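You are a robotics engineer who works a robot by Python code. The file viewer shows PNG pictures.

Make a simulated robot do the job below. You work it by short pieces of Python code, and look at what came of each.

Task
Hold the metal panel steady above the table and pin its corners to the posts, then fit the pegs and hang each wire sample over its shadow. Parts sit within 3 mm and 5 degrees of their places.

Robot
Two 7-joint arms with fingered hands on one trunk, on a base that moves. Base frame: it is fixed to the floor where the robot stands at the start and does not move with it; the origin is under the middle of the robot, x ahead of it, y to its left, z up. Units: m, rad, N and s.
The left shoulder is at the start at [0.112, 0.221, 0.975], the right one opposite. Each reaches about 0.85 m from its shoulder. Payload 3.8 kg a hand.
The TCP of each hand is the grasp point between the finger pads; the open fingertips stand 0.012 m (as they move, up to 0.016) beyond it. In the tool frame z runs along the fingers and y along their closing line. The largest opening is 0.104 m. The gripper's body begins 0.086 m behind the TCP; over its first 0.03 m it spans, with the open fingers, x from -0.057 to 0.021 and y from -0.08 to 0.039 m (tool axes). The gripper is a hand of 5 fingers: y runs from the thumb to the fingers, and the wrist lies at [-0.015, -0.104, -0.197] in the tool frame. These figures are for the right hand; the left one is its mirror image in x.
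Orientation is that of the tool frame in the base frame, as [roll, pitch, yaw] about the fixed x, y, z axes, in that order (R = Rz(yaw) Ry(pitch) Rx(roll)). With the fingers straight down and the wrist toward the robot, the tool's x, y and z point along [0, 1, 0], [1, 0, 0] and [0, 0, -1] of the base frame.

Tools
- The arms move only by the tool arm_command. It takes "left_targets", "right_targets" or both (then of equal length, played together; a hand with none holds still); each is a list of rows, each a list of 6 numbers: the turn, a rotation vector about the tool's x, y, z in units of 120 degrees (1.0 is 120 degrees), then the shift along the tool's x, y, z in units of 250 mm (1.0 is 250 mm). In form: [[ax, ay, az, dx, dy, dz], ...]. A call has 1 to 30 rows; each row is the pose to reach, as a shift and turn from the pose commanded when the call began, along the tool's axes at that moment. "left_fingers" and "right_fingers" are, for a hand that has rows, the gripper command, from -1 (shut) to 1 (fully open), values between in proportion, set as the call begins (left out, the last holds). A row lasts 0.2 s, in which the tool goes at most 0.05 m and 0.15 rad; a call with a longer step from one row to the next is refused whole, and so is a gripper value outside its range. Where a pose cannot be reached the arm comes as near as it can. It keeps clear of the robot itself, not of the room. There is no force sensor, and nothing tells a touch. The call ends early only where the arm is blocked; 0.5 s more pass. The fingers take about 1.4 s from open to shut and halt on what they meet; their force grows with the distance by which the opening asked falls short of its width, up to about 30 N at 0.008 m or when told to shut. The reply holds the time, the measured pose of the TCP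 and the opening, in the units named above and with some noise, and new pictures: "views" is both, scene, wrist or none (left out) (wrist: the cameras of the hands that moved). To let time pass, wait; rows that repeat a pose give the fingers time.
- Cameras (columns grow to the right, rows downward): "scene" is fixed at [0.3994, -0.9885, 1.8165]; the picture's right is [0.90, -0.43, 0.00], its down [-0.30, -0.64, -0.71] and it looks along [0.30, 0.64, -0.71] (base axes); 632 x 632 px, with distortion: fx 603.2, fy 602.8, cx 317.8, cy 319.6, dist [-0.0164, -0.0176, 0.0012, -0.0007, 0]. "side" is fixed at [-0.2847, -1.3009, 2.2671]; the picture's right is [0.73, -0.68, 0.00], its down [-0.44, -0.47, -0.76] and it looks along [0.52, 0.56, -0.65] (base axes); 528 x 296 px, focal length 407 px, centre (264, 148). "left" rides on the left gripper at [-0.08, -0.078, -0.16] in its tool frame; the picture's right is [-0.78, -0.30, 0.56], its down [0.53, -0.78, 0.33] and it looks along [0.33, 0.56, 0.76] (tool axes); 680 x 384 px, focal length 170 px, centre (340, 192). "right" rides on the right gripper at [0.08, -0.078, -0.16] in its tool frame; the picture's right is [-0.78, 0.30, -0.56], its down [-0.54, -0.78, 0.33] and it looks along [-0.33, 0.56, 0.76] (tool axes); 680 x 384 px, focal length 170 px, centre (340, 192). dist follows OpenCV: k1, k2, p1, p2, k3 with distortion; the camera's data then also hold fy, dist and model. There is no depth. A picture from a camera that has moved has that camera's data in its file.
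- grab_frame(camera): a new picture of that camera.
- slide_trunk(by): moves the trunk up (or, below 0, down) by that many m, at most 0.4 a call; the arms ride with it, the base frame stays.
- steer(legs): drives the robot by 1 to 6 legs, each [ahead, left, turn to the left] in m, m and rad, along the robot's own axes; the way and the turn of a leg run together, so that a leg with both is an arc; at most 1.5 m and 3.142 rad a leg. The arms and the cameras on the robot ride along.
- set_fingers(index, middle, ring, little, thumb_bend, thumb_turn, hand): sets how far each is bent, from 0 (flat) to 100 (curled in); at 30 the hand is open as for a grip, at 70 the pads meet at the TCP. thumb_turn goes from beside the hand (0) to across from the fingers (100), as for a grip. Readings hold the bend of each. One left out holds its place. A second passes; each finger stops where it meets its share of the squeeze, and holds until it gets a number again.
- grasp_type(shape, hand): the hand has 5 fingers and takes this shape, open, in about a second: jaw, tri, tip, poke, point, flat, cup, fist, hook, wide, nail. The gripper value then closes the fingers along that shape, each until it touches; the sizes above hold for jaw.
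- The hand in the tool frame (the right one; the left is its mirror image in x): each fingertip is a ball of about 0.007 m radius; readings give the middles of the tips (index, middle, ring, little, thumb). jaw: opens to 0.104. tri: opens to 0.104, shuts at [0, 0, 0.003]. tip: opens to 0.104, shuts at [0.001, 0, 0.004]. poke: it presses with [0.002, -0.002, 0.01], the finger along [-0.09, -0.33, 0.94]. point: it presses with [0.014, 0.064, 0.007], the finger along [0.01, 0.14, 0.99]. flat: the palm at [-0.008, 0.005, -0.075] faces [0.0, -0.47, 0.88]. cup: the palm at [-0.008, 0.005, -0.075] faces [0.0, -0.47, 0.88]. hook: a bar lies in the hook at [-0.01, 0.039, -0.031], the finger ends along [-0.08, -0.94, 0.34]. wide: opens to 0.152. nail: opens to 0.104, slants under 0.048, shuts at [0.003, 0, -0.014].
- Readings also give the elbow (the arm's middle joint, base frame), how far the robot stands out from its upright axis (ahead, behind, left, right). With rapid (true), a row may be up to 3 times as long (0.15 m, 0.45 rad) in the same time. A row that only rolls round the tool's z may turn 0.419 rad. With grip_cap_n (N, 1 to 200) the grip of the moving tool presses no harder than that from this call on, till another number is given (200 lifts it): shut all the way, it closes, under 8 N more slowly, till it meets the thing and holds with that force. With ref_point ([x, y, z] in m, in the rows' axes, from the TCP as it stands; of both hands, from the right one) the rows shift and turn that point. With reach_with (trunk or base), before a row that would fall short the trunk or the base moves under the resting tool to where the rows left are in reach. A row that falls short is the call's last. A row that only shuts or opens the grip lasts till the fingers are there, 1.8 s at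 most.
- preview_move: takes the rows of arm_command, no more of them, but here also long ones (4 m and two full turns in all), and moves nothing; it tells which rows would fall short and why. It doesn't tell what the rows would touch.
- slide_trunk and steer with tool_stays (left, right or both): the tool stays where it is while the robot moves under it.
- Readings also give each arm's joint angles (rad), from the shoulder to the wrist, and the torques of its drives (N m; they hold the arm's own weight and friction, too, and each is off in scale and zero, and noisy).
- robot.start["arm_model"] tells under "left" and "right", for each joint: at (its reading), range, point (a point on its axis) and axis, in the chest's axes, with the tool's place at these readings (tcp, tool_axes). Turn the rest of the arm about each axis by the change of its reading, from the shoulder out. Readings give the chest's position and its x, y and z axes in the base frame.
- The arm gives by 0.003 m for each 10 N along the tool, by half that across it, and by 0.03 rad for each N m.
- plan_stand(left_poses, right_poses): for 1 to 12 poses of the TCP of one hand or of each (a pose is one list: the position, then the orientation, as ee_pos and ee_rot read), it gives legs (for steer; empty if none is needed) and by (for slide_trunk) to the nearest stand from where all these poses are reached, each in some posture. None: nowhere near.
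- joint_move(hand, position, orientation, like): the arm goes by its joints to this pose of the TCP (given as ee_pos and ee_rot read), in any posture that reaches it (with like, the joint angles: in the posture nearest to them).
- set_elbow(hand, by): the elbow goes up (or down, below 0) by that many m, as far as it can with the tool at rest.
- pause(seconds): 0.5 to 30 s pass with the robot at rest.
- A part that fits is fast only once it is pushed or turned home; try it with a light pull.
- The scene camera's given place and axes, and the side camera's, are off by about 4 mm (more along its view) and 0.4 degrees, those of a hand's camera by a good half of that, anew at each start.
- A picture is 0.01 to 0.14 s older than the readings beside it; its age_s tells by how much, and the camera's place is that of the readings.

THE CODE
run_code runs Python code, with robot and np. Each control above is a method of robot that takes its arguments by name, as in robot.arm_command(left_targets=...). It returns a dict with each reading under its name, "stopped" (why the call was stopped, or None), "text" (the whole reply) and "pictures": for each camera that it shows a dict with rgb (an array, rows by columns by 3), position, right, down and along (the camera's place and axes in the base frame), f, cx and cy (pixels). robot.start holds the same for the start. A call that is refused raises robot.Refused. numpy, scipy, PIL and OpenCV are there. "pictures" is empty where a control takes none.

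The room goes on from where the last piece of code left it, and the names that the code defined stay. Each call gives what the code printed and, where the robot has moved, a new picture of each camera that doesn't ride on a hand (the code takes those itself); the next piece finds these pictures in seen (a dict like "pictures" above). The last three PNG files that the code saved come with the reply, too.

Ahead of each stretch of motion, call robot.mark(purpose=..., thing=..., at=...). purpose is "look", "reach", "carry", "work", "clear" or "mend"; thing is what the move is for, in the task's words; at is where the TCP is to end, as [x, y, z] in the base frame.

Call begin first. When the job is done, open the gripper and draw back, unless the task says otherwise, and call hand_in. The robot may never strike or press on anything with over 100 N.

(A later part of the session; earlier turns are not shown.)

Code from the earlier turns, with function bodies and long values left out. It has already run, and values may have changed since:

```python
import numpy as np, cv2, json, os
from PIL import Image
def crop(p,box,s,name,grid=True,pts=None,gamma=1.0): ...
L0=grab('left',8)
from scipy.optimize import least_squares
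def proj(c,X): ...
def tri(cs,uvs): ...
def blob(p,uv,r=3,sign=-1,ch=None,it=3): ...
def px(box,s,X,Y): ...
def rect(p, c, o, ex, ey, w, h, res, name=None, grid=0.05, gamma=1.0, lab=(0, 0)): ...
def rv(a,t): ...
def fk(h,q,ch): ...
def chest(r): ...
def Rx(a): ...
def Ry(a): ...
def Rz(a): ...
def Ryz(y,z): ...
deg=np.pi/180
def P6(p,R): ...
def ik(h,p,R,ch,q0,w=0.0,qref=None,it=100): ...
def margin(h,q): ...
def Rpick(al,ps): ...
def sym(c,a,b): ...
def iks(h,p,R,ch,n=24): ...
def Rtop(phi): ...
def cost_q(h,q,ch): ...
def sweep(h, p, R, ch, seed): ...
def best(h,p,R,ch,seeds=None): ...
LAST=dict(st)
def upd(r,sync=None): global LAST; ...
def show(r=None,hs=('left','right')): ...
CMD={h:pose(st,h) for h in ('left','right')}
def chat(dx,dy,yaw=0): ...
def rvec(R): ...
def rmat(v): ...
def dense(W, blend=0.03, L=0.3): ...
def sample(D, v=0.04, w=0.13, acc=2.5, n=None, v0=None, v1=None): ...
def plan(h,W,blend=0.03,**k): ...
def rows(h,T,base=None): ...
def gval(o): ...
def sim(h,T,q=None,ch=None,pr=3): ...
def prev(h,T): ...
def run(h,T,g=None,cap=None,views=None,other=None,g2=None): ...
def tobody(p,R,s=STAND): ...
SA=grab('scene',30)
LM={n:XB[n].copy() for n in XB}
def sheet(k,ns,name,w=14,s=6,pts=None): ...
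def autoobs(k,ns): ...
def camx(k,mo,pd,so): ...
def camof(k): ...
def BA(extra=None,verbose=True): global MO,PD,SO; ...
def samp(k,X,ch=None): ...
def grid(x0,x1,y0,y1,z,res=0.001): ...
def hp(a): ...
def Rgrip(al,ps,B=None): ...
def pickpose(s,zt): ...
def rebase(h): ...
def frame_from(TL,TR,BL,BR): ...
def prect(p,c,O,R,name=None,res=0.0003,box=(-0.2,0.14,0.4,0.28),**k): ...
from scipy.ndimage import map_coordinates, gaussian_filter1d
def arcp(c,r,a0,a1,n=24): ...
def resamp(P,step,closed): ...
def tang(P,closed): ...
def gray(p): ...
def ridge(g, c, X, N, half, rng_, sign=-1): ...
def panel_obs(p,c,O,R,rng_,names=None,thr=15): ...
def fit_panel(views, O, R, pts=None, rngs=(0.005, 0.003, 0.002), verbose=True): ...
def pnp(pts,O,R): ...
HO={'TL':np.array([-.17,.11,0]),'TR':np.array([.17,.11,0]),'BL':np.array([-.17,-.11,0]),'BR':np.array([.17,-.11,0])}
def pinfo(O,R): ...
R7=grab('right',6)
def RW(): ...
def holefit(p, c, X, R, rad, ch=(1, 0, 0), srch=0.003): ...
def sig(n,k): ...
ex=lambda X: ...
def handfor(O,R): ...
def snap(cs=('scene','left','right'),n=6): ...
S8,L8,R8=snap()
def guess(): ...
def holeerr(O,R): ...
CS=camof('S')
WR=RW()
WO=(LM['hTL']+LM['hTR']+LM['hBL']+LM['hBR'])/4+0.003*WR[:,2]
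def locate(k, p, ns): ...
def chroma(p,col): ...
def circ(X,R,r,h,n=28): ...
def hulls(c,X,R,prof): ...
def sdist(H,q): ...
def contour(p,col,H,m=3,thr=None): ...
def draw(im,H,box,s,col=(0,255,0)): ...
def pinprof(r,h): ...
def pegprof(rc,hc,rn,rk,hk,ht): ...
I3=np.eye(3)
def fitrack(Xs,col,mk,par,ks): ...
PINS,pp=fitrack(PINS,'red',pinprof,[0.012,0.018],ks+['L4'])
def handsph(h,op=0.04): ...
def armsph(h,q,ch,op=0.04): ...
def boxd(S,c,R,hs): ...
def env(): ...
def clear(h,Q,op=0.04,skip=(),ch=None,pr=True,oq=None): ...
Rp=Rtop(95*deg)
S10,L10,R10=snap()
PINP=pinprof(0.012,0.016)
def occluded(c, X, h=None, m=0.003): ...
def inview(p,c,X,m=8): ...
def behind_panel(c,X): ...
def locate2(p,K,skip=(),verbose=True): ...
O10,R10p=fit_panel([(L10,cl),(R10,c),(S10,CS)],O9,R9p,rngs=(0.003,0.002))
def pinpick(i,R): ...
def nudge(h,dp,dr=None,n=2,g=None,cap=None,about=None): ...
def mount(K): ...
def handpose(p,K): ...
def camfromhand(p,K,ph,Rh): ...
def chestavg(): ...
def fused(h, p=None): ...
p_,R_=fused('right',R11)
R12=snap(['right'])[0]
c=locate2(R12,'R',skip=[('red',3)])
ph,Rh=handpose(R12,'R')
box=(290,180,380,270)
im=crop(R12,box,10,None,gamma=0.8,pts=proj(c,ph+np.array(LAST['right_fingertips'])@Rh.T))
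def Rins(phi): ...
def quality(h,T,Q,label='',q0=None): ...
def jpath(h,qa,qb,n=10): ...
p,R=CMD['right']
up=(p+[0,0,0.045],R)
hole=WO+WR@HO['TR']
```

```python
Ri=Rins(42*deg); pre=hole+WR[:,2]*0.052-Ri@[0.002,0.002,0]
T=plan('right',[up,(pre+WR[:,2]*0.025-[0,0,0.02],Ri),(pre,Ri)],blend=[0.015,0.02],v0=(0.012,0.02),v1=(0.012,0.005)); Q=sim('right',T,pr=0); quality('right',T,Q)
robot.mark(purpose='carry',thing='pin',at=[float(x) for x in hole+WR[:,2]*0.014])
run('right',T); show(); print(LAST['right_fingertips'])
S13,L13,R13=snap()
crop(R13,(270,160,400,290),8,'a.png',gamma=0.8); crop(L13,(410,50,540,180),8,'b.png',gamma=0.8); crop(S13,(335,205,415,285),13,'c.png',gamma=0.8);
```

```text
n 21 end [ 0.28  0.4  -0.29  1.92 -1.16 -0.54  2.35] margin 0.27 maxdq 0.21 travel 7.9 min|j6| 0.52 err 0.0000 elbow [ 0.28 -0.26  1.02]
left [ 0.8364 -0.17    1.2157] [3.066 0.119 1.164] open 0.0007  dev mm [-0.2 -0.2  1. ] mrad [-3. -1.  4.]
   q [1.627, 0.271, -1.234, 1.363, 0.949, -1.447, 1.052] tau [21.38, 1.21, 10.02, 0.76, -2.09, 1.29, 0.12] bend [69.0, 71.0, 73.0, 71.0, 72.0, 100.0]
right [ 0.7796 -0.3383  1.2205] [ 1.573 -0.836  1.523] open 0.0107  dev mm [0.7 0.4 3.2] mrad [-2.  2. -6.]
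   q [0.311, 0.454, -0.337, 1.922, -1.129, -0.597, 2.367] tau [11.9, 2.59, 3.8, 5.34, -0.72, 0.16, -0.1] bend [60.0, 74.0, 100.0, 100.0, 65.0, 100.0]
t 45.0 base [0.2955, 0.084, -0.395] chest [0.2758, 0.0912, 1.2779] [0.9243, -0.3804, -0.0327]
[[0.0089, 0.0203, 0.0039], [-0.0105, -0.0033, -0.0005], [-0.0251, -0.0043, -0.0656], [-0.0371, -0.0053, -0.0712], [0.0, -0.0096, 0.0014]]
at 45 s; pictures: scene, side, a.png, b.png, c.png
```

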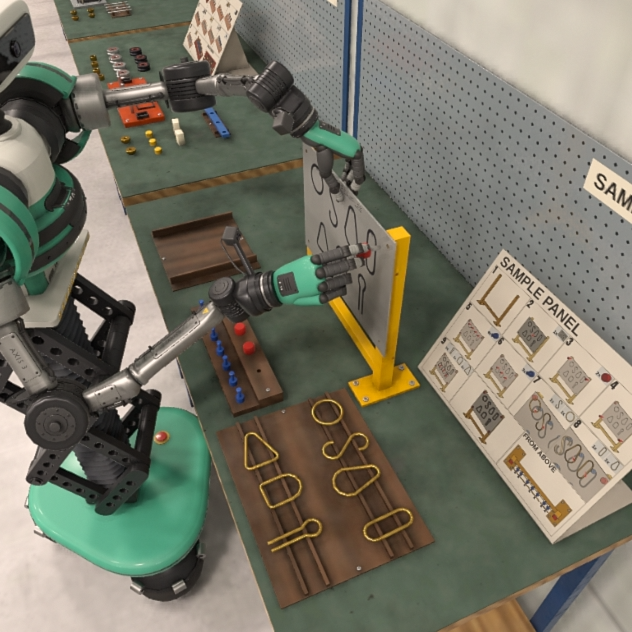

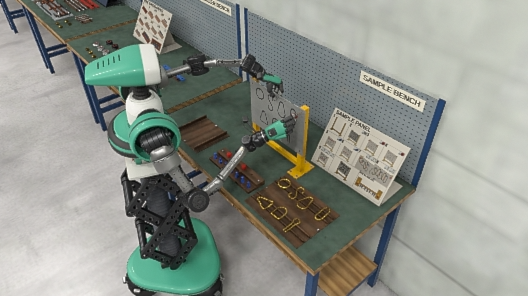

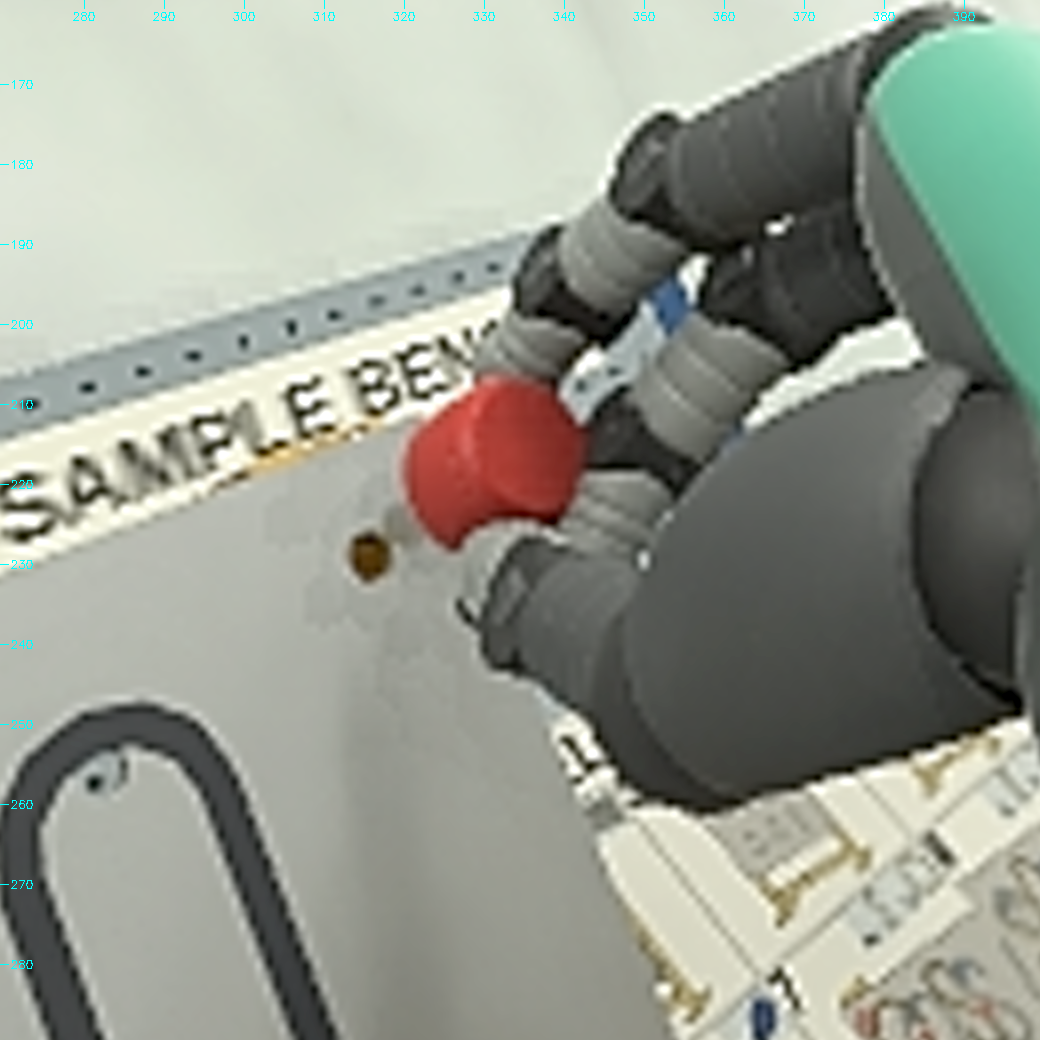

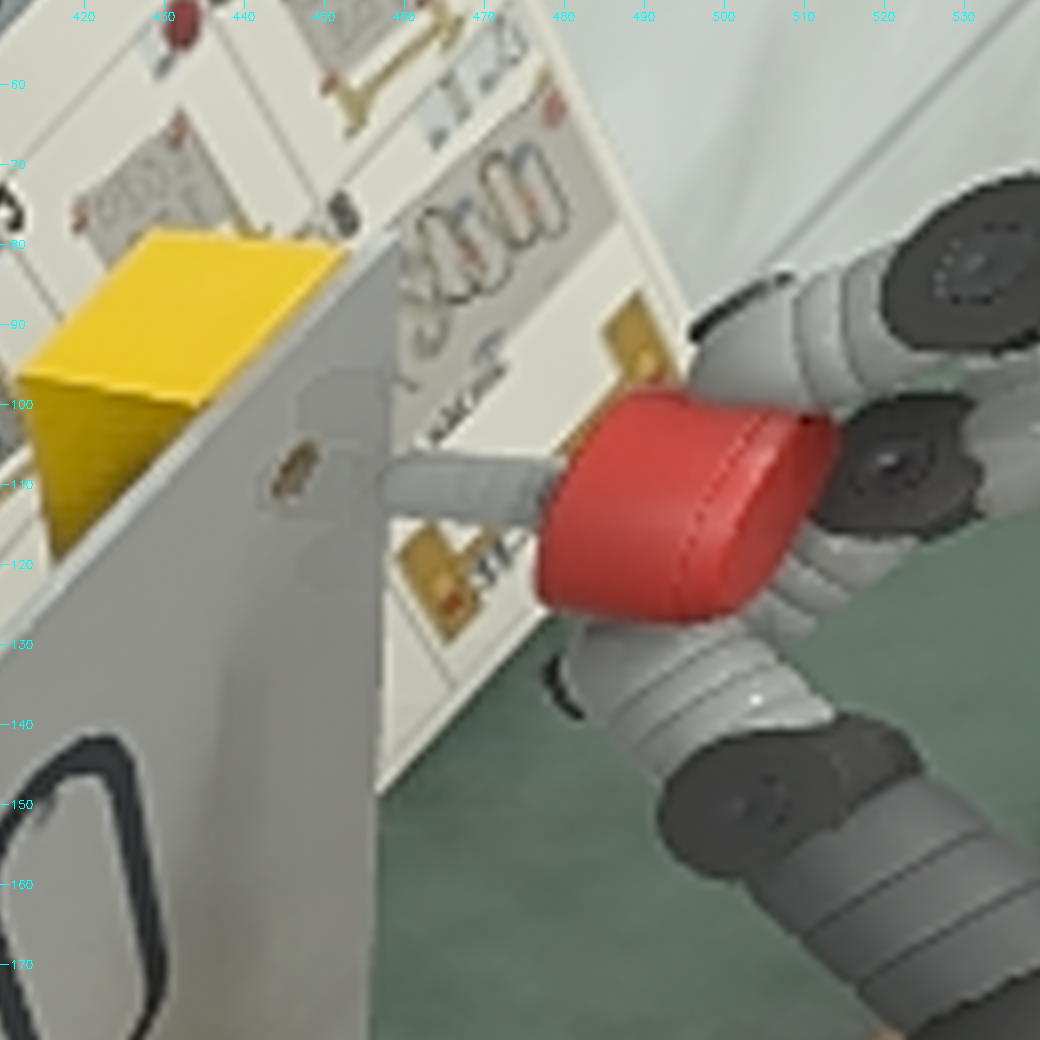

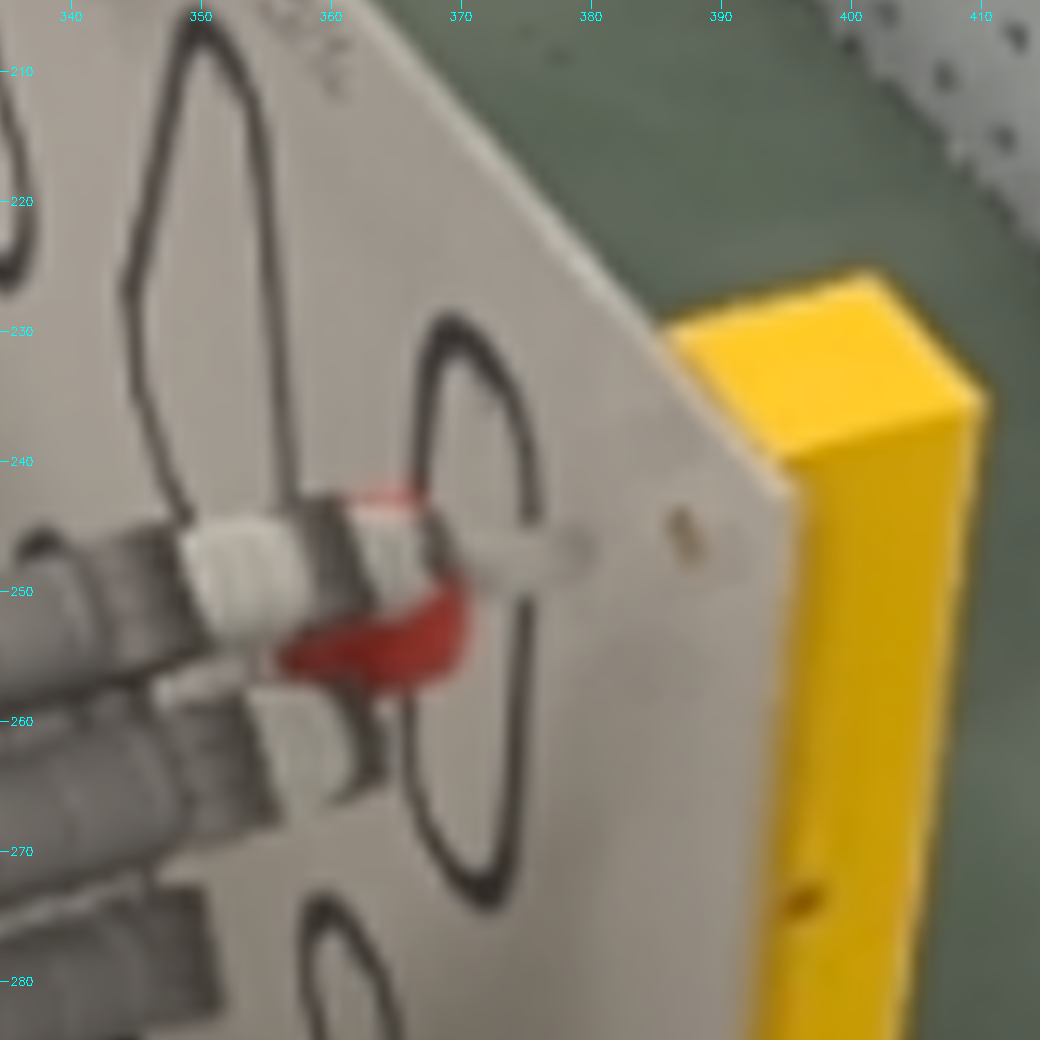

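```python
def basis(a):
    a=a/np.linalg.norm(a); x=np.cross([0,0,1.],a) if abs(a[2])<0.9 else np.cross([0,1.,0],a); x/=np.linalg.norm(x); return np.array([x,np.cross(a,x),a]).T
def rodfit(views,X,a,col,prof,extra=None,ms=(4,2,1.2),prior=None,fs=0.4):
    # X: centre of the head's underside, a: axis pointing back to the head. views: (picture, camera, weight)
    B=basis(a)
    for m in ms:
        ob=[(c,contour(p,col,hulls(c,X,B,prof),m),w) for p,c,w in views]; ob=[o for o in ob if len(o[1])>8]
        def f(x):
            XX=X+x[:3]; BB=rmat(B[:,:2]@x[3:5])@B; r=[sdist(hulls(c,XX,BB,prof),q)*w for c,q,w in ob]
            if extra: r.append(extra(XX,BB))
            if prior: r.append(prior(XX,BB))
            return np.concatenate(r)
        s=least_squares(f,np.zeros(5),loss='cauchy',f_scale=fs,x_scale=[.001]*3+[.03]*2,max_nfev=15); X=X+s.x[:3]; B=rmat(B[:,:2]@s.x[3:5])@B
    return X,B[:,2],np.median(np.abs(s.fun))
def overlay(views,X,a,prof,name,w=30,s=8,pts=None,gamma=0.8):
    tl=[]
    for p,c,_ in views:
        uv=proj(c,X); box=np.round(np.r_[uv-w,uv+w]); im=crop(p,box,s,None,gamma=gamma,pts=None if pts is None else proj(c,np.array(pts))); tl.append(np.vstack([crop(p,box,s,None,gamma=gamma),draw(im,hulls(c,X,basis(a),prof),box,s)]))
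    Image.fromarray(np.hstack(tl)).save(name)
cL=locate2(L13,'L')
O13,R13p=fit_panel([(L13,cL),(S13,CS)],O10,R10p,rngs=(0.003,0.002)); holeerr(O13,R13p)
PANEL_FIXED=(O13,R13p); cR=locate2(R13,'R'); PANEL_FIXED=None
ph,Rh=handpose(R13,'R'); print(ph,fused('right',R13)[0])
PINH=[[(0.0116,0),(0.0116,0.0145),(0.0102,0.016)]]; 
def PINS_(L): return [[(0.004,0),(0.004,-L+0.002),(0.0025,-L)]]
V=[(L13,cL,1),(R13,cR,1),(S13,CS,0.7)]
sh=[(cL,np.array([px((410,50),8,*q) for q in [(405,453),(480,455),(550,458),(395,514),(470,518),(530,522)]]))]
extra=lambda X,B: np.concatenate([sdist(hulls(c,X,B,[[(0.004,0.005),(0.004,-0.04)]]),q)*3 for c,q in sh])
X,a,res=rodfit(V,ph+Rh@[0.005,0.005,0.014],-Rh[:,2],'red',PINH,extra); print('res',res,'in tool',(X-ph)@Rh*1e3,-a@Rh,'in panel',((X-O13)@R13p-HO['TR'])*1e3,a@R13p)
tip,e=tri([cL,CS,cR],[px((410,50),8,385,484),px((335,205),13,585,549),px((270,160),8,395,528)]); print('tip',((tip-O13)@R13p-HO['TR'])*1e3,e,np.linalg.norm(tip-X))
overlay(V,X,a,PINH+PINS_(0.024),'a.png',w=28,pts=ph+np.array(LAST['right_fingertips'])[[0,1,4]]@Rh.T)
```

```text
locate L 6 2 0 d [-1.9  1.6 -0.7  0.6  0.3 -1.2] res 0.26
panel fit n [628, 418] median res px 0.08
TL [-0.41 -3.31 -0.26]  TR [-0.45  1.67 -0.08]  BL [ 2.81 -3.28 -0.09]  BR [2.78 1.7  0.08]  
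locate R 0 0 166 d [ 0.6 -0.3 -0.4 -0.2 -0.1 -0.2] res 0.16
[ 0.7809 -0.3372  1.2201] [ 0.7798 -0.338   1.2206]
res 0.21064419102064982 in tool [ 3.3917  5.9549 13.3076] [-0.0739 -0.0856  0.9936] in panel [ 1.0641  4.6991 36.767 ] [0.0127 0.1124 0.9936]
tip [-0.9581  2.5784 12.9513] [ 0.2217  0.1579  0.3482 -0.5539  0.1694  0.1812] 0.023995281156341614
at 45 s; pictures: a.png
```

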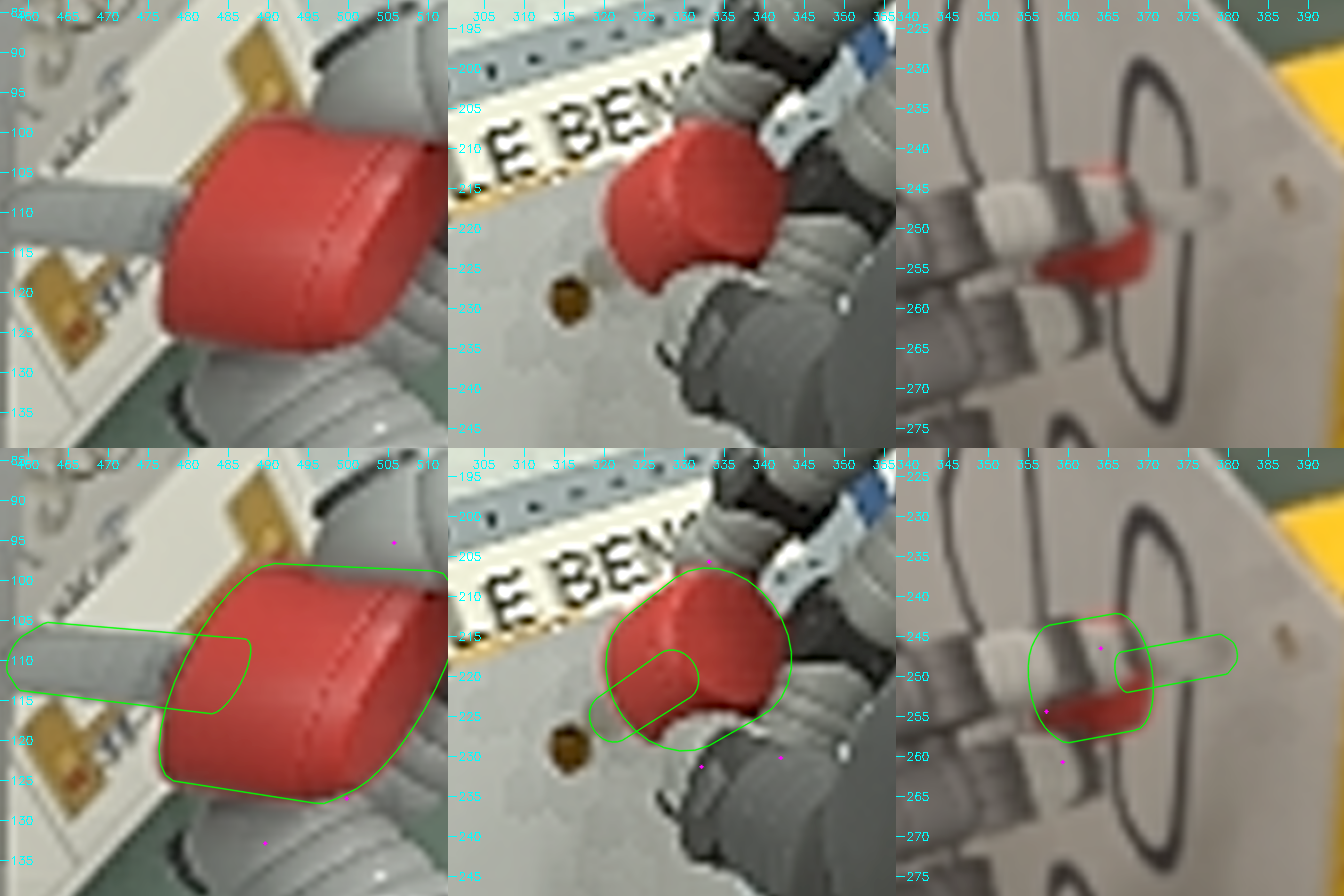

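```python
def sideview(p,c,X,a,L=(-0.032,0.02),w=0.016,res=0.00008,**k):
    d=X-c['t']; s_=np.cross(a,d); s_/=np.linalg.norm(s_)
    return rect(p,c,X+a*L[0]-s_*w,a,s_,L[1]-L[0],2*w,res,None,grid=0.004,lab=(L[0],-w),**k)
def stretch(im): 
    f=im.astype(float); m=np.median(f); return np.clip((f-m)*3+128,0,255).astype(np.uint8)
ims=[sideview(p,c,X,a) for p,c,_ in V[:1]+V[2:]]
Image.fromarray(np.hstack([np.vstack(ims),np.vstack([stretch(i) for i in ims])])).save('a.png')
tl=[]
for p,c in ((L8,camof('L8')),(SA,CS),(L13,cL),(R13,cR)):
    im=rect(p,c,LM['hTR']+WR@[-0.03,0.04,0],WR[:,0],-WR[:,1],0.06,0.06,0.00018,None,grid=0.01,gamma=0.8,lab=(-0.03,-0.04))
    f=lambda u,v:(int((u+0.03)/0.00018),int((0.04-v)/0.00018))
    for u in (-0.014,0.014): cv2.drawMarker(im,f(u,0.023),(255,0,255),cv2.MARKER_CROSS,9,1)
    cv2.circle(im,f(0,0),23,(255,0,255),1); tl.append(im)
Image.fromarray(np.hstack(tl)).save('b.png')
```

```text
at 45 s; pictures: a.png, b.png
```

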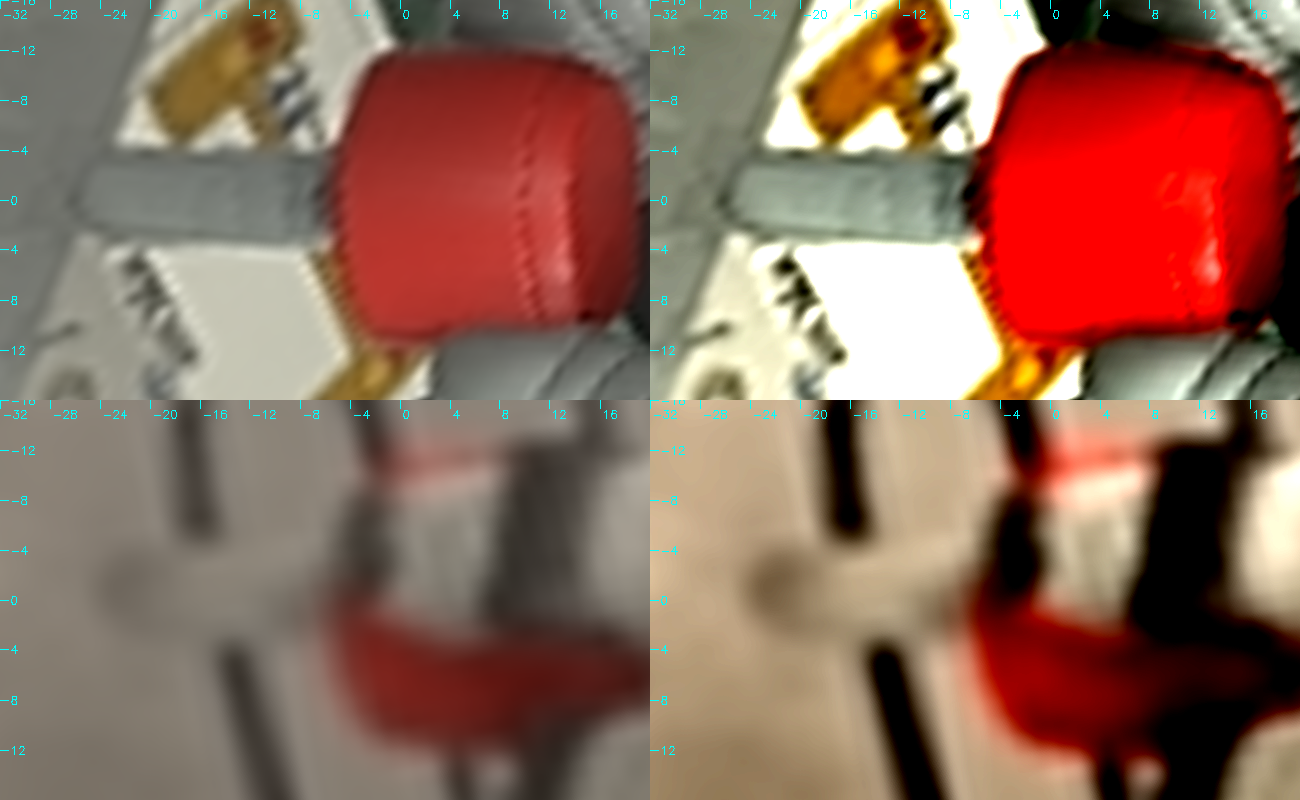

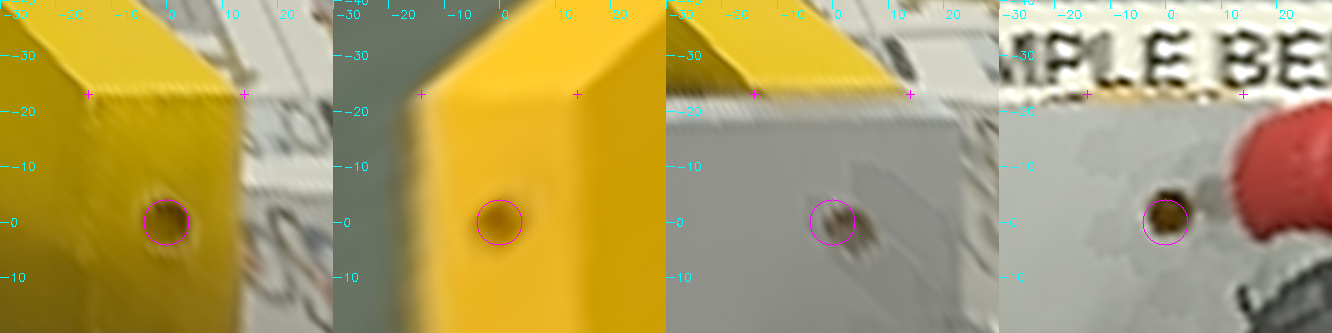

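```python
def postedges(side):
    u0=0.17*side; a,b=u0-0.0138,u0+0.0138; f,k,t=-0.003,-0.0308,0.133; E={}
    E['front']=([a,t,f],[b,t,f]); E['back']=([a,t,k],[b,t,k]); E['left']=([a,t,f],[a,t,k]); E['right']=([b,t,f],[b,t,k])
    E['vbl']=([a,t,k],[a,t-0.03,k]); E['vbr']=([b,t,k],[b,-0.2,k]); E['lfl']=([a,-0.135,f],[a,-0.2,f]); E['lfr']=([b,-0.135,f],[b,-0.2,f]); E['lbl']=([a,-0.135,k],[a,-0.2,k])
    return {n:(WO+WR@np.array(p),WO+WR@np.array(q)) for n,(p,q) in E.items()}
def edgeobs(p,c,A,B,n=8,rg=2.0,thr=12):
    t=np.linspace(0.18,0.82,n)[:,None]; X=A+(B-A)*t; uv=proj(c,X); d=proj(c,B)-proj(c,A); d/=np.linalg.norm(d); nv=np.array([-d[1],d[0]])
    s_=np.arange(-rg-1,rg+1.01,0.1); out=[]
    if not inview(p,c,X,5).all(): return []
    pr=0
    for off in (-1,0,1):
        q=uv[:,None]+s_[None,:,None]*nv+off*d*0.7; pr=pr+np.stack([map_coordinates(p['f32'][...,k],[q[...,1],q[...,0]],order=1) for k in range(3)],-1)/3
    g=np.linalg.norm(gaussian_filter1d(pr,5,axis=1,order=1),axis=2)*10; g=g[:,10:-10]; ss=s_[10:-10]
    for i in range(n):
        j=np.argmax(g[i])
        if 0<j<len(ss)-1 and g[i,j]>thr: out.append((X[i],uv[i]+ss[j]*nv,nv))
    return out
def edgeset(p,c,spec,rg=2.0,show_=False):
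    o=[]
    for side,ns in spec.items():
        E=postedges(side)
        for n in ns:
            e=edgeobs(p,c,*E[n],rg=rg); e=[x for x in e if not occluded(c,x[0],m=0.002)[0]] if 'now' in p else e
            if show_ and e: print('   ',side,n,len(e),np.round(np.median([(x[1]-proj(c,x[0]))@x[2] for x in e]),2),end=';')
            o+=e
    if show_: print()
    return [np.array(z) for z in zip(*o)] if o else None
print('L8'); edgeset(L8,camof('L8'),{1:['front','back','left','right','vbl']},show_=True)
print('SA'); edgeset(SA,CS,{1:['back','left','right','vbr','lfl','lfr'],-1:['back','left','right','vbr','lfl','lfr']},show_=True)
print('L0'); edgeset(L0,camof('L0'),{-1:['front','back','left','right','lfl','lfr'],1:['lfl','lfr']},show_=True)
print('R7'); edgeset(R7,camof('R7'),{1:['front','back','left','right','lfl','lfr'],-1:['lfl','lfr']},show_=True)
print('L13'); edgeset(L13,cL,{1:['front','back','left','right','vbl']},show_=True)
print('L10'); edgeset(L10,L10['c'],{1:['front','back','left','right','vbl']},show_=True)
crop(R13,(0,0,680,384),2,'a.png',gamma=0.9);
```

```text
L8
    1 front 8 0.1;    1 back 8 0.1;    1 left 8 -0.2;    1 right 8 0.1;    1 vbl 8 0.25;
SA
    1 back 8 -0.3;    1 left 8 -0.25;    1 right 8 0.0;    1 vbr 8 -0.3;    1 lfl 2 0.6;    1 lfr 8 -0.1;    -1 back 8 -0.3;    -1 left 8 -0.35;    -1 right 8 -0.05;    -1 vbr 8 -0.3;    -1 lfl 8 0.3;    -1 lfr 8 0.0;
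L0
    -1 front 8 0.0;    -1 back 8 -0.3;    -1 left 8 -0.2;    -1 right 8 0.2;    -1 lfl 8 0.1;    -1 lfr 8 -0.15;    1 lfl 8 0.1;    1 lfr 8 -0.25;
R7
    1 front 8 0.1;    1 back 8 -0.3;    1 left 6 -1.4;    1 right 8 -0.35;    1 lfl 8 0.2;    1 lfr 7 -1.0;    -1 lfl 8 0.3;    -1 lfr 3 -0.1;
L13
    1 front 8 -0.6;    1 back 8 -0.65;    1 left 8 0.5;    1 right 8 0.75;    1 vbl 8 0.5;
L10
    1 front 8 -0.05;    1 back 8 0.1;    1 left 8 -0.45;    1 right 8 -0.35;    1 vbl 8 0.45;
at 45 s; pictures: a.png
```

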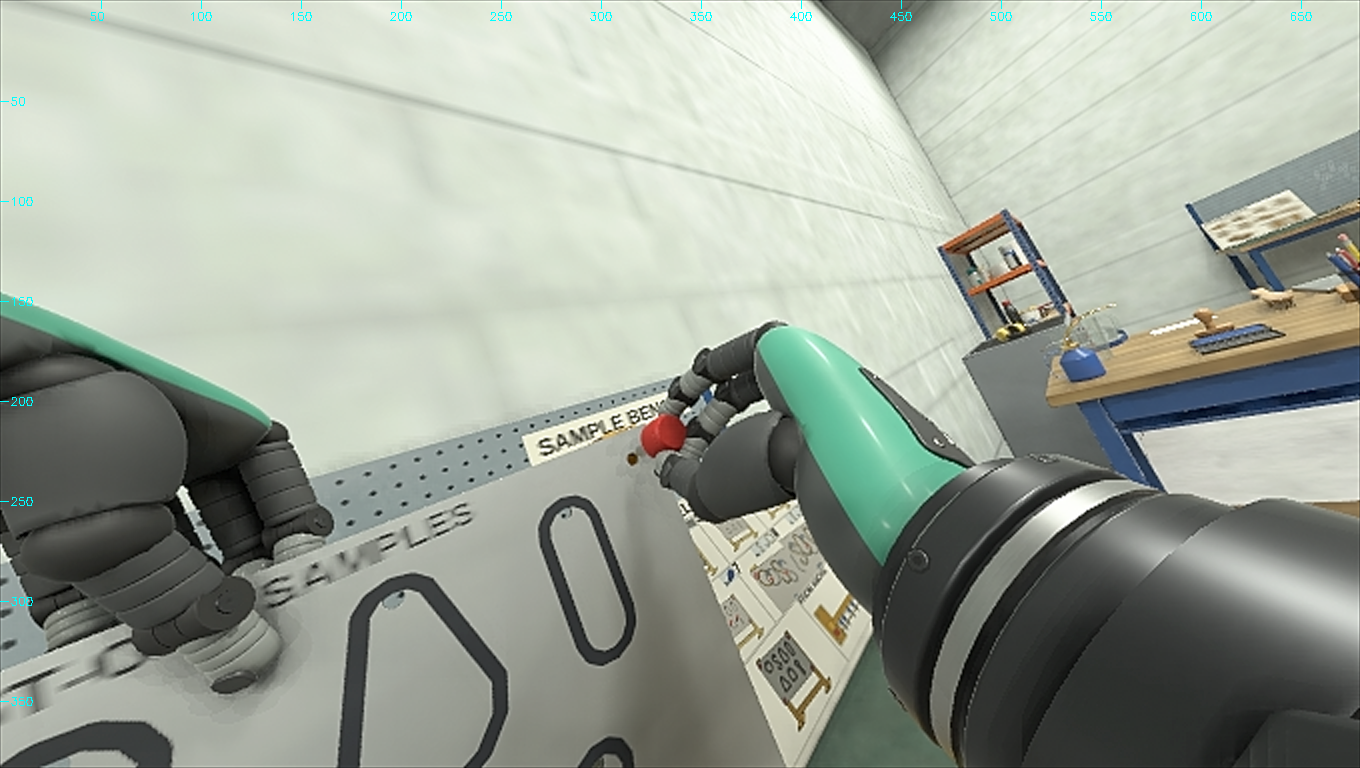

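```python
def locate3(p,K,spec,verbose=True):
    # locate2, then tightened on the posts' edges
    c0=locate2(p,K,verbose=False); pts=[]
    for n in ('fL1','fL2','fR1','fR2','rk1','rk2','tr1'):
        X=LM[n]
        if inview(p,c0,X) and not occluded(c0,X,m=0.008)[0] and not behind_panel(c0,X):
            dep=(X-c0['t'])@c0['R'][:,2]; r=max(2.3,c0['f']*0.0065/dep*(np.linalg.norm(X-c0['t'])/dep)**0.8)*1.15; pts.append((X,blob(p,proj(c0,X),r,1,ch=[0,0,1],it=5)))
    E=edgeset(p,c0,spec)
    def mk(d): c=dict(c0); c['t']=c0['t']+d[3:]; c['R']=rmat(d[:3])@c0['R']; return c
    def f(d):
        c=mk(d); return np.concatenate([d/np.array([.002]*3+[.001]*3),np.sum((proj(c,E[0])-E[1])*E[2],1)/0.3]+[(proj(c,X)-uv)/0.4 for X,uv in pts])
    s=least_squares(f,np.zeros(6),loss='cauchy',x_scale=0.001); p['c']=mk(s.x)
    if verbose: print('edges',len(E[0]),'d',np.round(s.x*1e3,1),'res px',np.round(np.median(np.abs(s.fun[6:6+len(E[0])]))*0.3,2))
    return p['c']
TOPR={1:['front','back','left','right','vbl']}
cL=locate3(L13,'L',TOPR)
O,R=fit_panel([(L13,cL)],O13,R13p,rngs=(0.003,0.002)); holeerr(O,R)
O,R=fit_panel([(S13,CS)],O13,R13p,rngs=(0.003,0.002)); holeerr(O,R)
O13,R13p=fit_panel([(L13,cL),(S13,CS)],O13,R13p,rngs=(0.003,0.002)); holeerr(O13,R13p)
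PANEL_FIXED=(O13,R13p); cR=locate2(R13,'R'); PANEL_FIXED=None
ph,Rh=handpose(R13,'R'); V=[(L13,cL,1),(R13,cR,1),(S13,CS,0.7)]
sh=[(cL,np.array([px((410,50),8,*q) for q in [(405,453),(480,455),(550,458),(395,514),(470,518),(530,522)]]))]
tipobs=[(cL,px((410,50),8,388,484)),(CS,px((335,205),13,583,553)),(cR,px((270,160),8,398,527))]
extra=lambda X,B: np.concatenate([sdist(hulls(c,X,B,[[(0.0037,0.005),(0.0037,-0.04)]]),q)*3 for c,q in sh]+[(proj(c,X-B[:,2]*0.0235)-q)*3 for c,q in tipobs])
X,a,res=rodfit(V,X,a,'red',PINH,extra,ms=(1.5,1.2)); print('res',res,'in tool',(X-ph)@Rh*1e3,-a@Rh,'vs post hole',((X-WO)@WR-HO['TR'])*1e3,a@WR, 'tip',((X-a*0.024-WO)@WR-HO['TR'])*1e3)
overlay(V,X,a,PINH+[[(0.0037,0),(0.0037,-0.022),(0.002,-0.024)]],'a.png',w=34,s=7,pts=[O13+R13p@HO['TR']])
```

```text
edges 40 d [ 0.5  0.8 -0.3  0.1 -0.5 -0.8] res px 0.15
panel fit n [628] median res px 0.04
TL [ 0.09 -4.03 -0.32]  TR [ 0.06  0.69 -0.28]  BL [ 3.14 -4.    0.05]  BR [3.11 0.71 0.09]  
panel fit n [421] median res px 0.06
TL [-1.28 -4.58 -0.2 ]  TR [-1.31  0.11 -0.41]  BL [ 1.76 -4.56 -0.29]  BR [ 1.73  0.13 -0.5 ]  
panel fit n [630, 415] median res px 0.08
TL [-0.07 -3.85 -0.19]  TR [-0.1   1.14  0.09]  BL [ 3.16 -3.83  0.05]  BR [3.12 1.16 0.33]  
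locate R 0 0 166 d [ 0.4 -0.  -0.8  0.2  0.2 -0.2] res 0.17
res 0.23924264732642886 in tool [ 3.5393  5.6801 13.2875] [-0.0629 -0.0961  0.9934] vs post hole [ 0.5583  5.8229 36.8559] [0.0255 0.1127 0.9933] tip [-0.0528  3.1189 13.0166]
at 45 s; pictures: a.png
```

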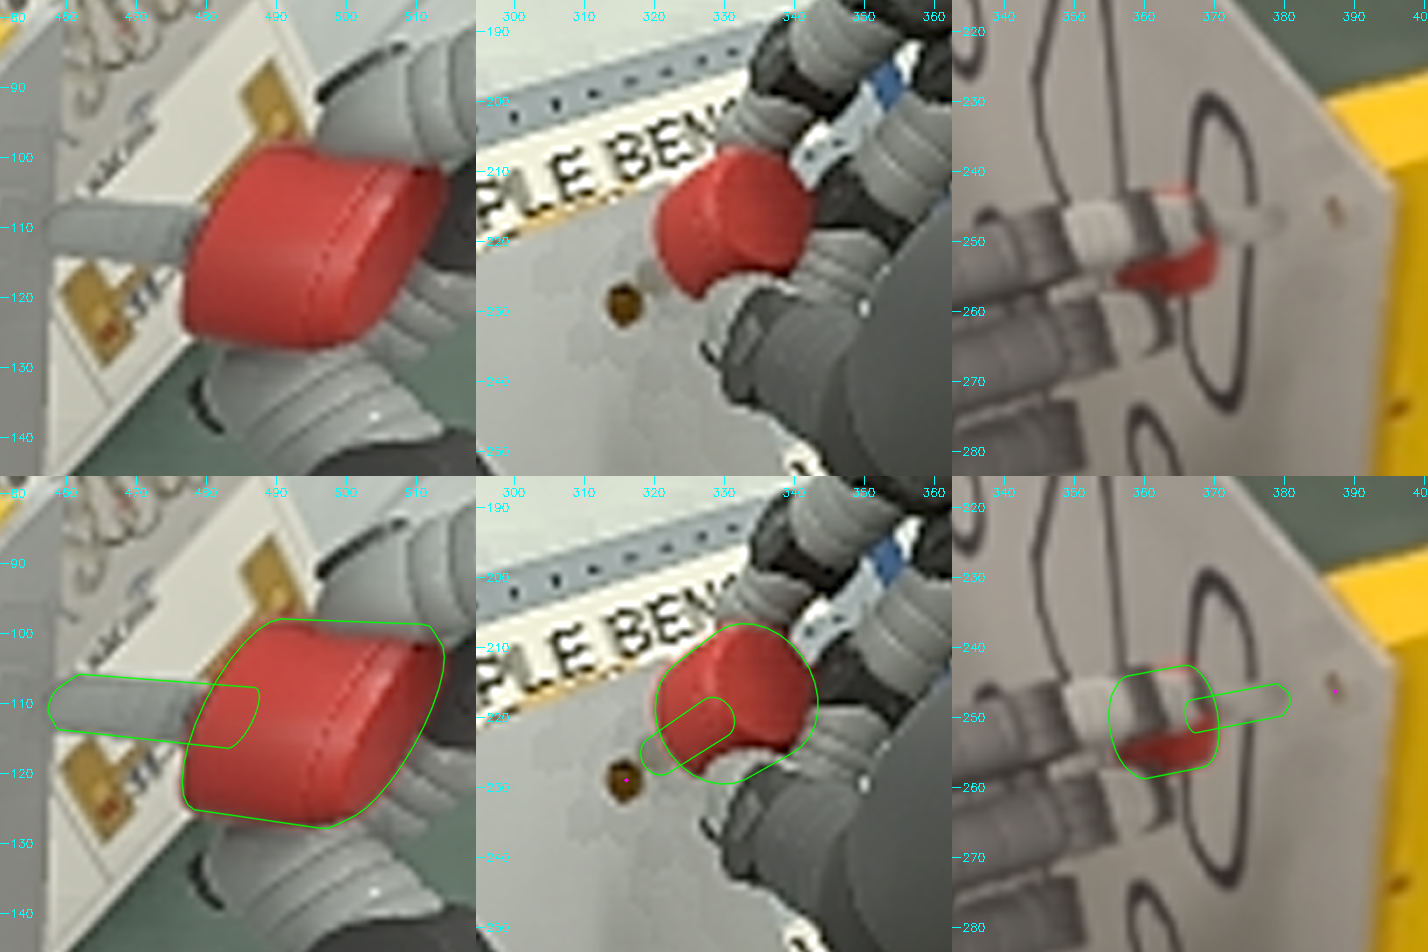

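```python
def rot_between(a,b):
    v=np.cross(a,b); return rmat(v/(np.linalg.norm(v)+1e-12)*np.arcsin(min(1,np.linalg.norm(v))))
def apply(P,X0,X1,dR): return (X1+dR@(P[0]-X0),dR@P[1])
def lerp(a,b,n):
    ts=np.arange(1,n+1)/n; ts=ts*ts*(3-2*ts)*0.5+ts*0.5; return [(a[0]+(b[0]-a[0])*t,rmat(rvec(b[1]@a[1].T)*t)@a[1]) for t in ts]
NP=WR[:,2]; hole=WO+WR@HO['TR']
X0=hole+WR@[-0.0001,0.0008,0]; tl_=apply(CMD['left'],X0,hole,rmat(NP*-0.0145))
print((tl_[0]-CMD['left'][0])*1e3)
tr_=apply(CMD['right'],X-a*0.024,hole+NP*0.004,rot_between(a,NP))
robot.mark(purpose='carry',thing='pin',at=[float(x) for x in hole+NP*0.014])
run('right',lerp(CMD['right'],tr_,4),other=lerp(CMD['left'],tl_,4)); show(); print(LAST['right_fingertips'])
def measure_pin(n,Xg,ag,spec=TOPR,name='a.png',useL=True):
    global S_,L_,R_,cL,cR,Opan,Rpan,PANEL_FIXED,V
    S_,L_,R_=snap(); cL=locate3(L_,'L',spec)
    O,R=fit_panel([(S_,CS)],Opan,Rpan,rngs=(0.005,0.003,0.002),verbose=False); print('scene:',end=' '); holeerr(O,R)
    Opan,Rpan=fit_panel([(L_,cL)],O,R,rngs=(0.005,0.003,0.002),verbose=False); print('left :',end=' '); holeerr(Opan,Rpan)
    PANEL_FIXED=(Opan,Rpan); cR=locate2(R_,'R'); PANEL_FIXED=None
    V=[(L_,cL,1),(R_,cR,1),(S_,CS,0.6)] if useL else [(R_,cR,1),(S_,CS,0.8)]
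    X,a,res=rodfit(V,Xg,ag,'red',PINH,ms=(4,2,1.2)); ph,Rh=handpose(R_,'R')
    print('res %.2f'%res,'in tool',np.round((X-ph)@Rh*1e3,1),-a@Rh,'head',np.round(((X-WO)@WR-HO[n])*1e3,2),'axis',a@WR,'tip',np.round(((X-a*0.024-WO)@WR-HO[n])*1e3,2))
    overlay(V,X,a,PINH+[[(0.0037,0),(0.0037,-0.022),(0.002,-0.024)]],name,w=34,s=7,pts=[Opan+Rpan@HO[n]]); return X,a
Opan,Rpan=WO,WR
X,a=measure_pin('TR',hole+NP*0.028,NP)
```

```text
[-0.0011 -0.0269  1.6812]
left [ 0.8364 -0.169   1.217 ] [3.068 0.104 1.165] open 0.0001  dev mm [-0.2  0.9  0.7] mrad [-3. -5.  4.]
   q [1.635, 0.258, -1.239, 1.349, 0.949, -1.457, 1.042] tau [22.09, 2.31, 10.14, 0.49, -2.27, 1.3, 0.05] bend [69.0, 71.0, 73.0, 71.0, 72.0, 100.0]
right [ 0.7892 -0.3383  1.2125] [ 1.399 -0.829  1.634] open 0.0108  dev mm [ 0.4 -0.2  2.7] mrad [-3. -3.  2.]
   q [0.33, 0.386, -0.365, 1.796, -1.491, -0.62, 2.702] tau [12.45, 2.71, 3.34, 5.82, -0.7, -0.26, -0.08] bend [60.0, 74.0, 100.0, 100.0, 65.0, 100.0]
t 46.2 base [0.2955, 0.0839, -0.395] chest [0.2756, 0.0909, 1.2779] [0.9242, -0.3804, -0.0327]
[[0.0066, 0.0202, 0.0035], [-0.0099, -0.004, -0.0018], [-0.0251, -0.0043, -0.0656], [-0.0371, -0.0053, -0.0712], [0.0011, -0.0109, 0.0019]]
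edges 40 d [ 0.   1.1 -0.1  0.5 -0.2 -0.2] res px 0.16
scene: TL [-1.95 -4.06 -0.43]  TR [-1.98  0.61 -0.71]  BL [ 1.08 -4.04 -0.51]  BR [ 1.04  0.63 -0.79]  
left : TL [-0.32 -2.8   0.21]  TR [-0.35  1.94  0.1 ]  BL [ 2.74 -2.77  0.34]  BR [2.71 1.96 0.23]  
locate R 0 0 163 d [-0.1  0.9  0.6  0.5 -0.8 -0.3] res 0.15
res 0.20 in tool [ 2.8  6.2 13.1] [-0.0758 -0.071   0.9946] head [ 0.74 -0.81 28.63] axis [-0.0226 -0.0092  0.9997] tip [ 1.28 -0.58  4.63]
at 46 s; pictures: scene, side, a.png
```

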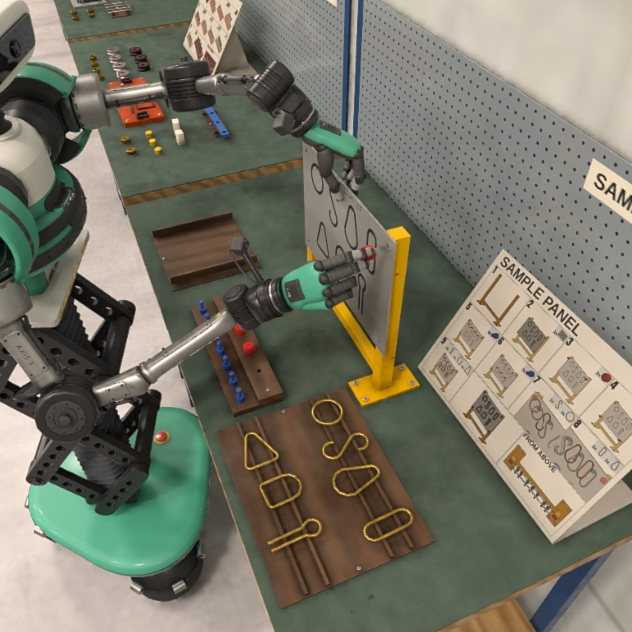

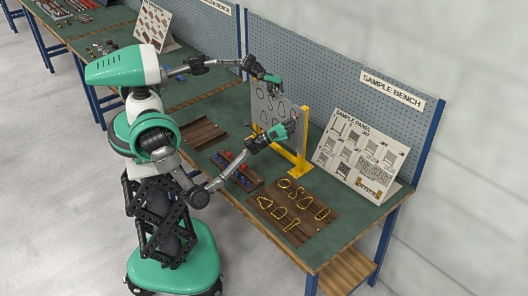

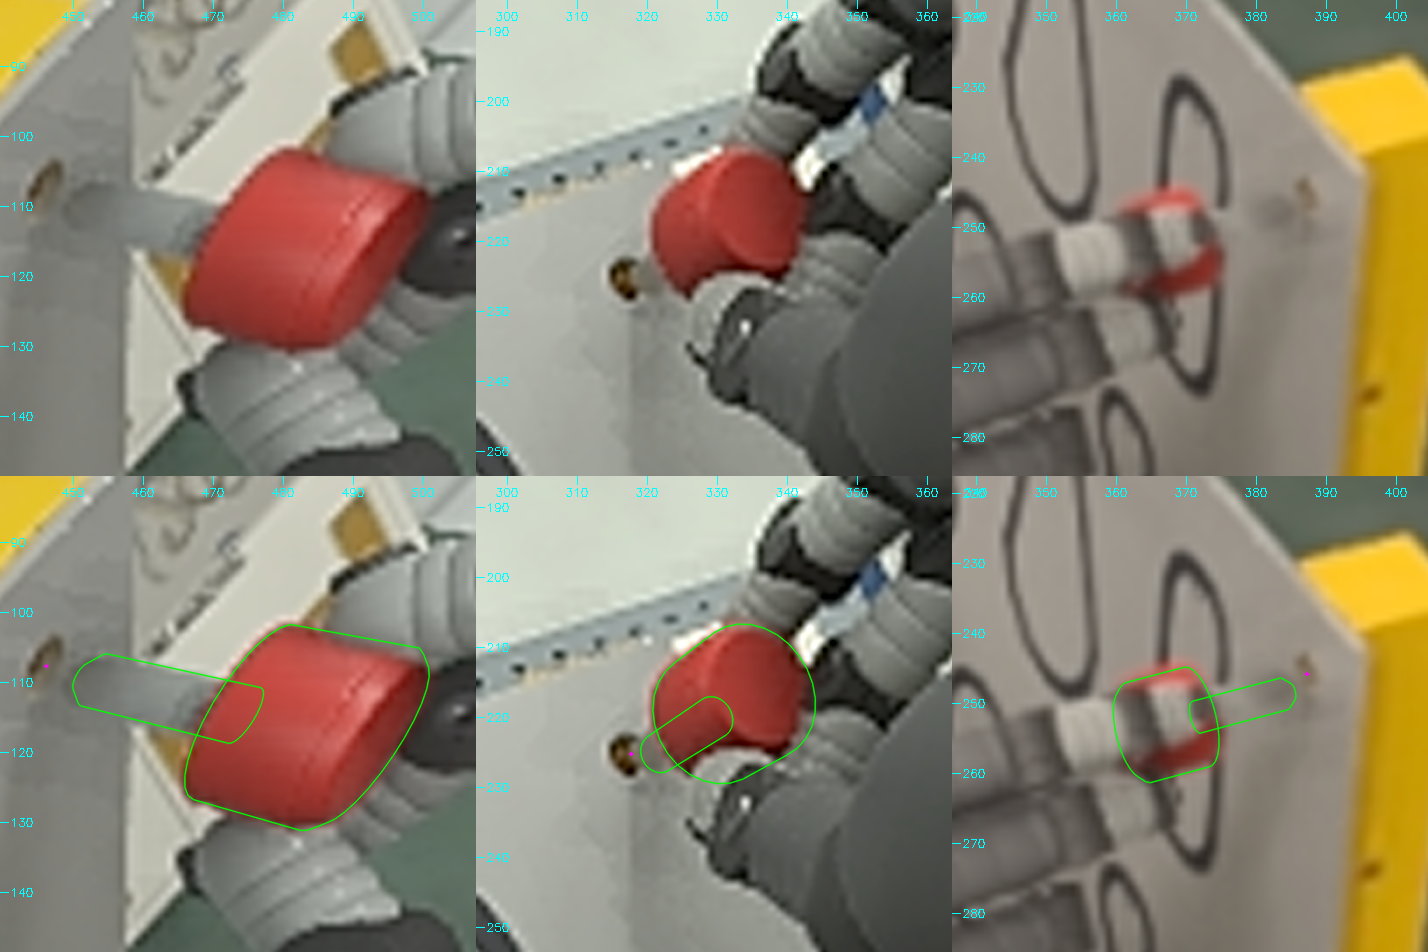

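```python
def sideview(p,c,X,a,L=(-0.034,0.006),w=0.012,res=0.00007,k=3.5,marks=(),r=0.0038):
    d=X-c['t']; s_=np.cross(a,d); s_/=np.linalg.norm(s_)
    im=rect(p,c,X+a*L[0]-s_*w,a,s_,L[1]-L[0],2*w,res,None,grid=None).astype(float)
    m=np.median(im[:,:int(im.shape[1]*0.6)]); im=np.ascontiguousarray(np.clip((im-m)*k+128,0,255).astype(np.uint8))
    for y in (-r,0,r):
        for x in np.arange(-0.024,0.001,0.004): cv2.circle(im,(int((x-L[0])/res),int((y+w)/res)),1,(0,255,255),-1)
    cv2.putText(im,'down = u %.2f v %.2f'%(s_@WR[:,0],s_@WR[:,1]),(5,15),0,.5,(255,255,0),1)
    return im
Image.fromarray(np.vstack([sideview(p,c,X,a) for p,c,_ in V])).save('a.png')
tl=[]
for p,c in ((L_,cL),(R_,cR),(S_,CS)):
    im=rect(p,c,Opan+Rpan@(HO['TR']+[-0.025,0.03,0]),Rpan[:,0],-Rpan[:,1],0.05,0.045,0.00012,None,grid=0.01,gamma=0.8,lab=(-0.025,-0.03))
    cv2.circle(im,(208,250),35,(255,0,255),1); tl.append(im)
Image.fromarray(np.hstack(tl)).save('b.png')
```

```text
at 46 s; pictures: a.png, b.png
```

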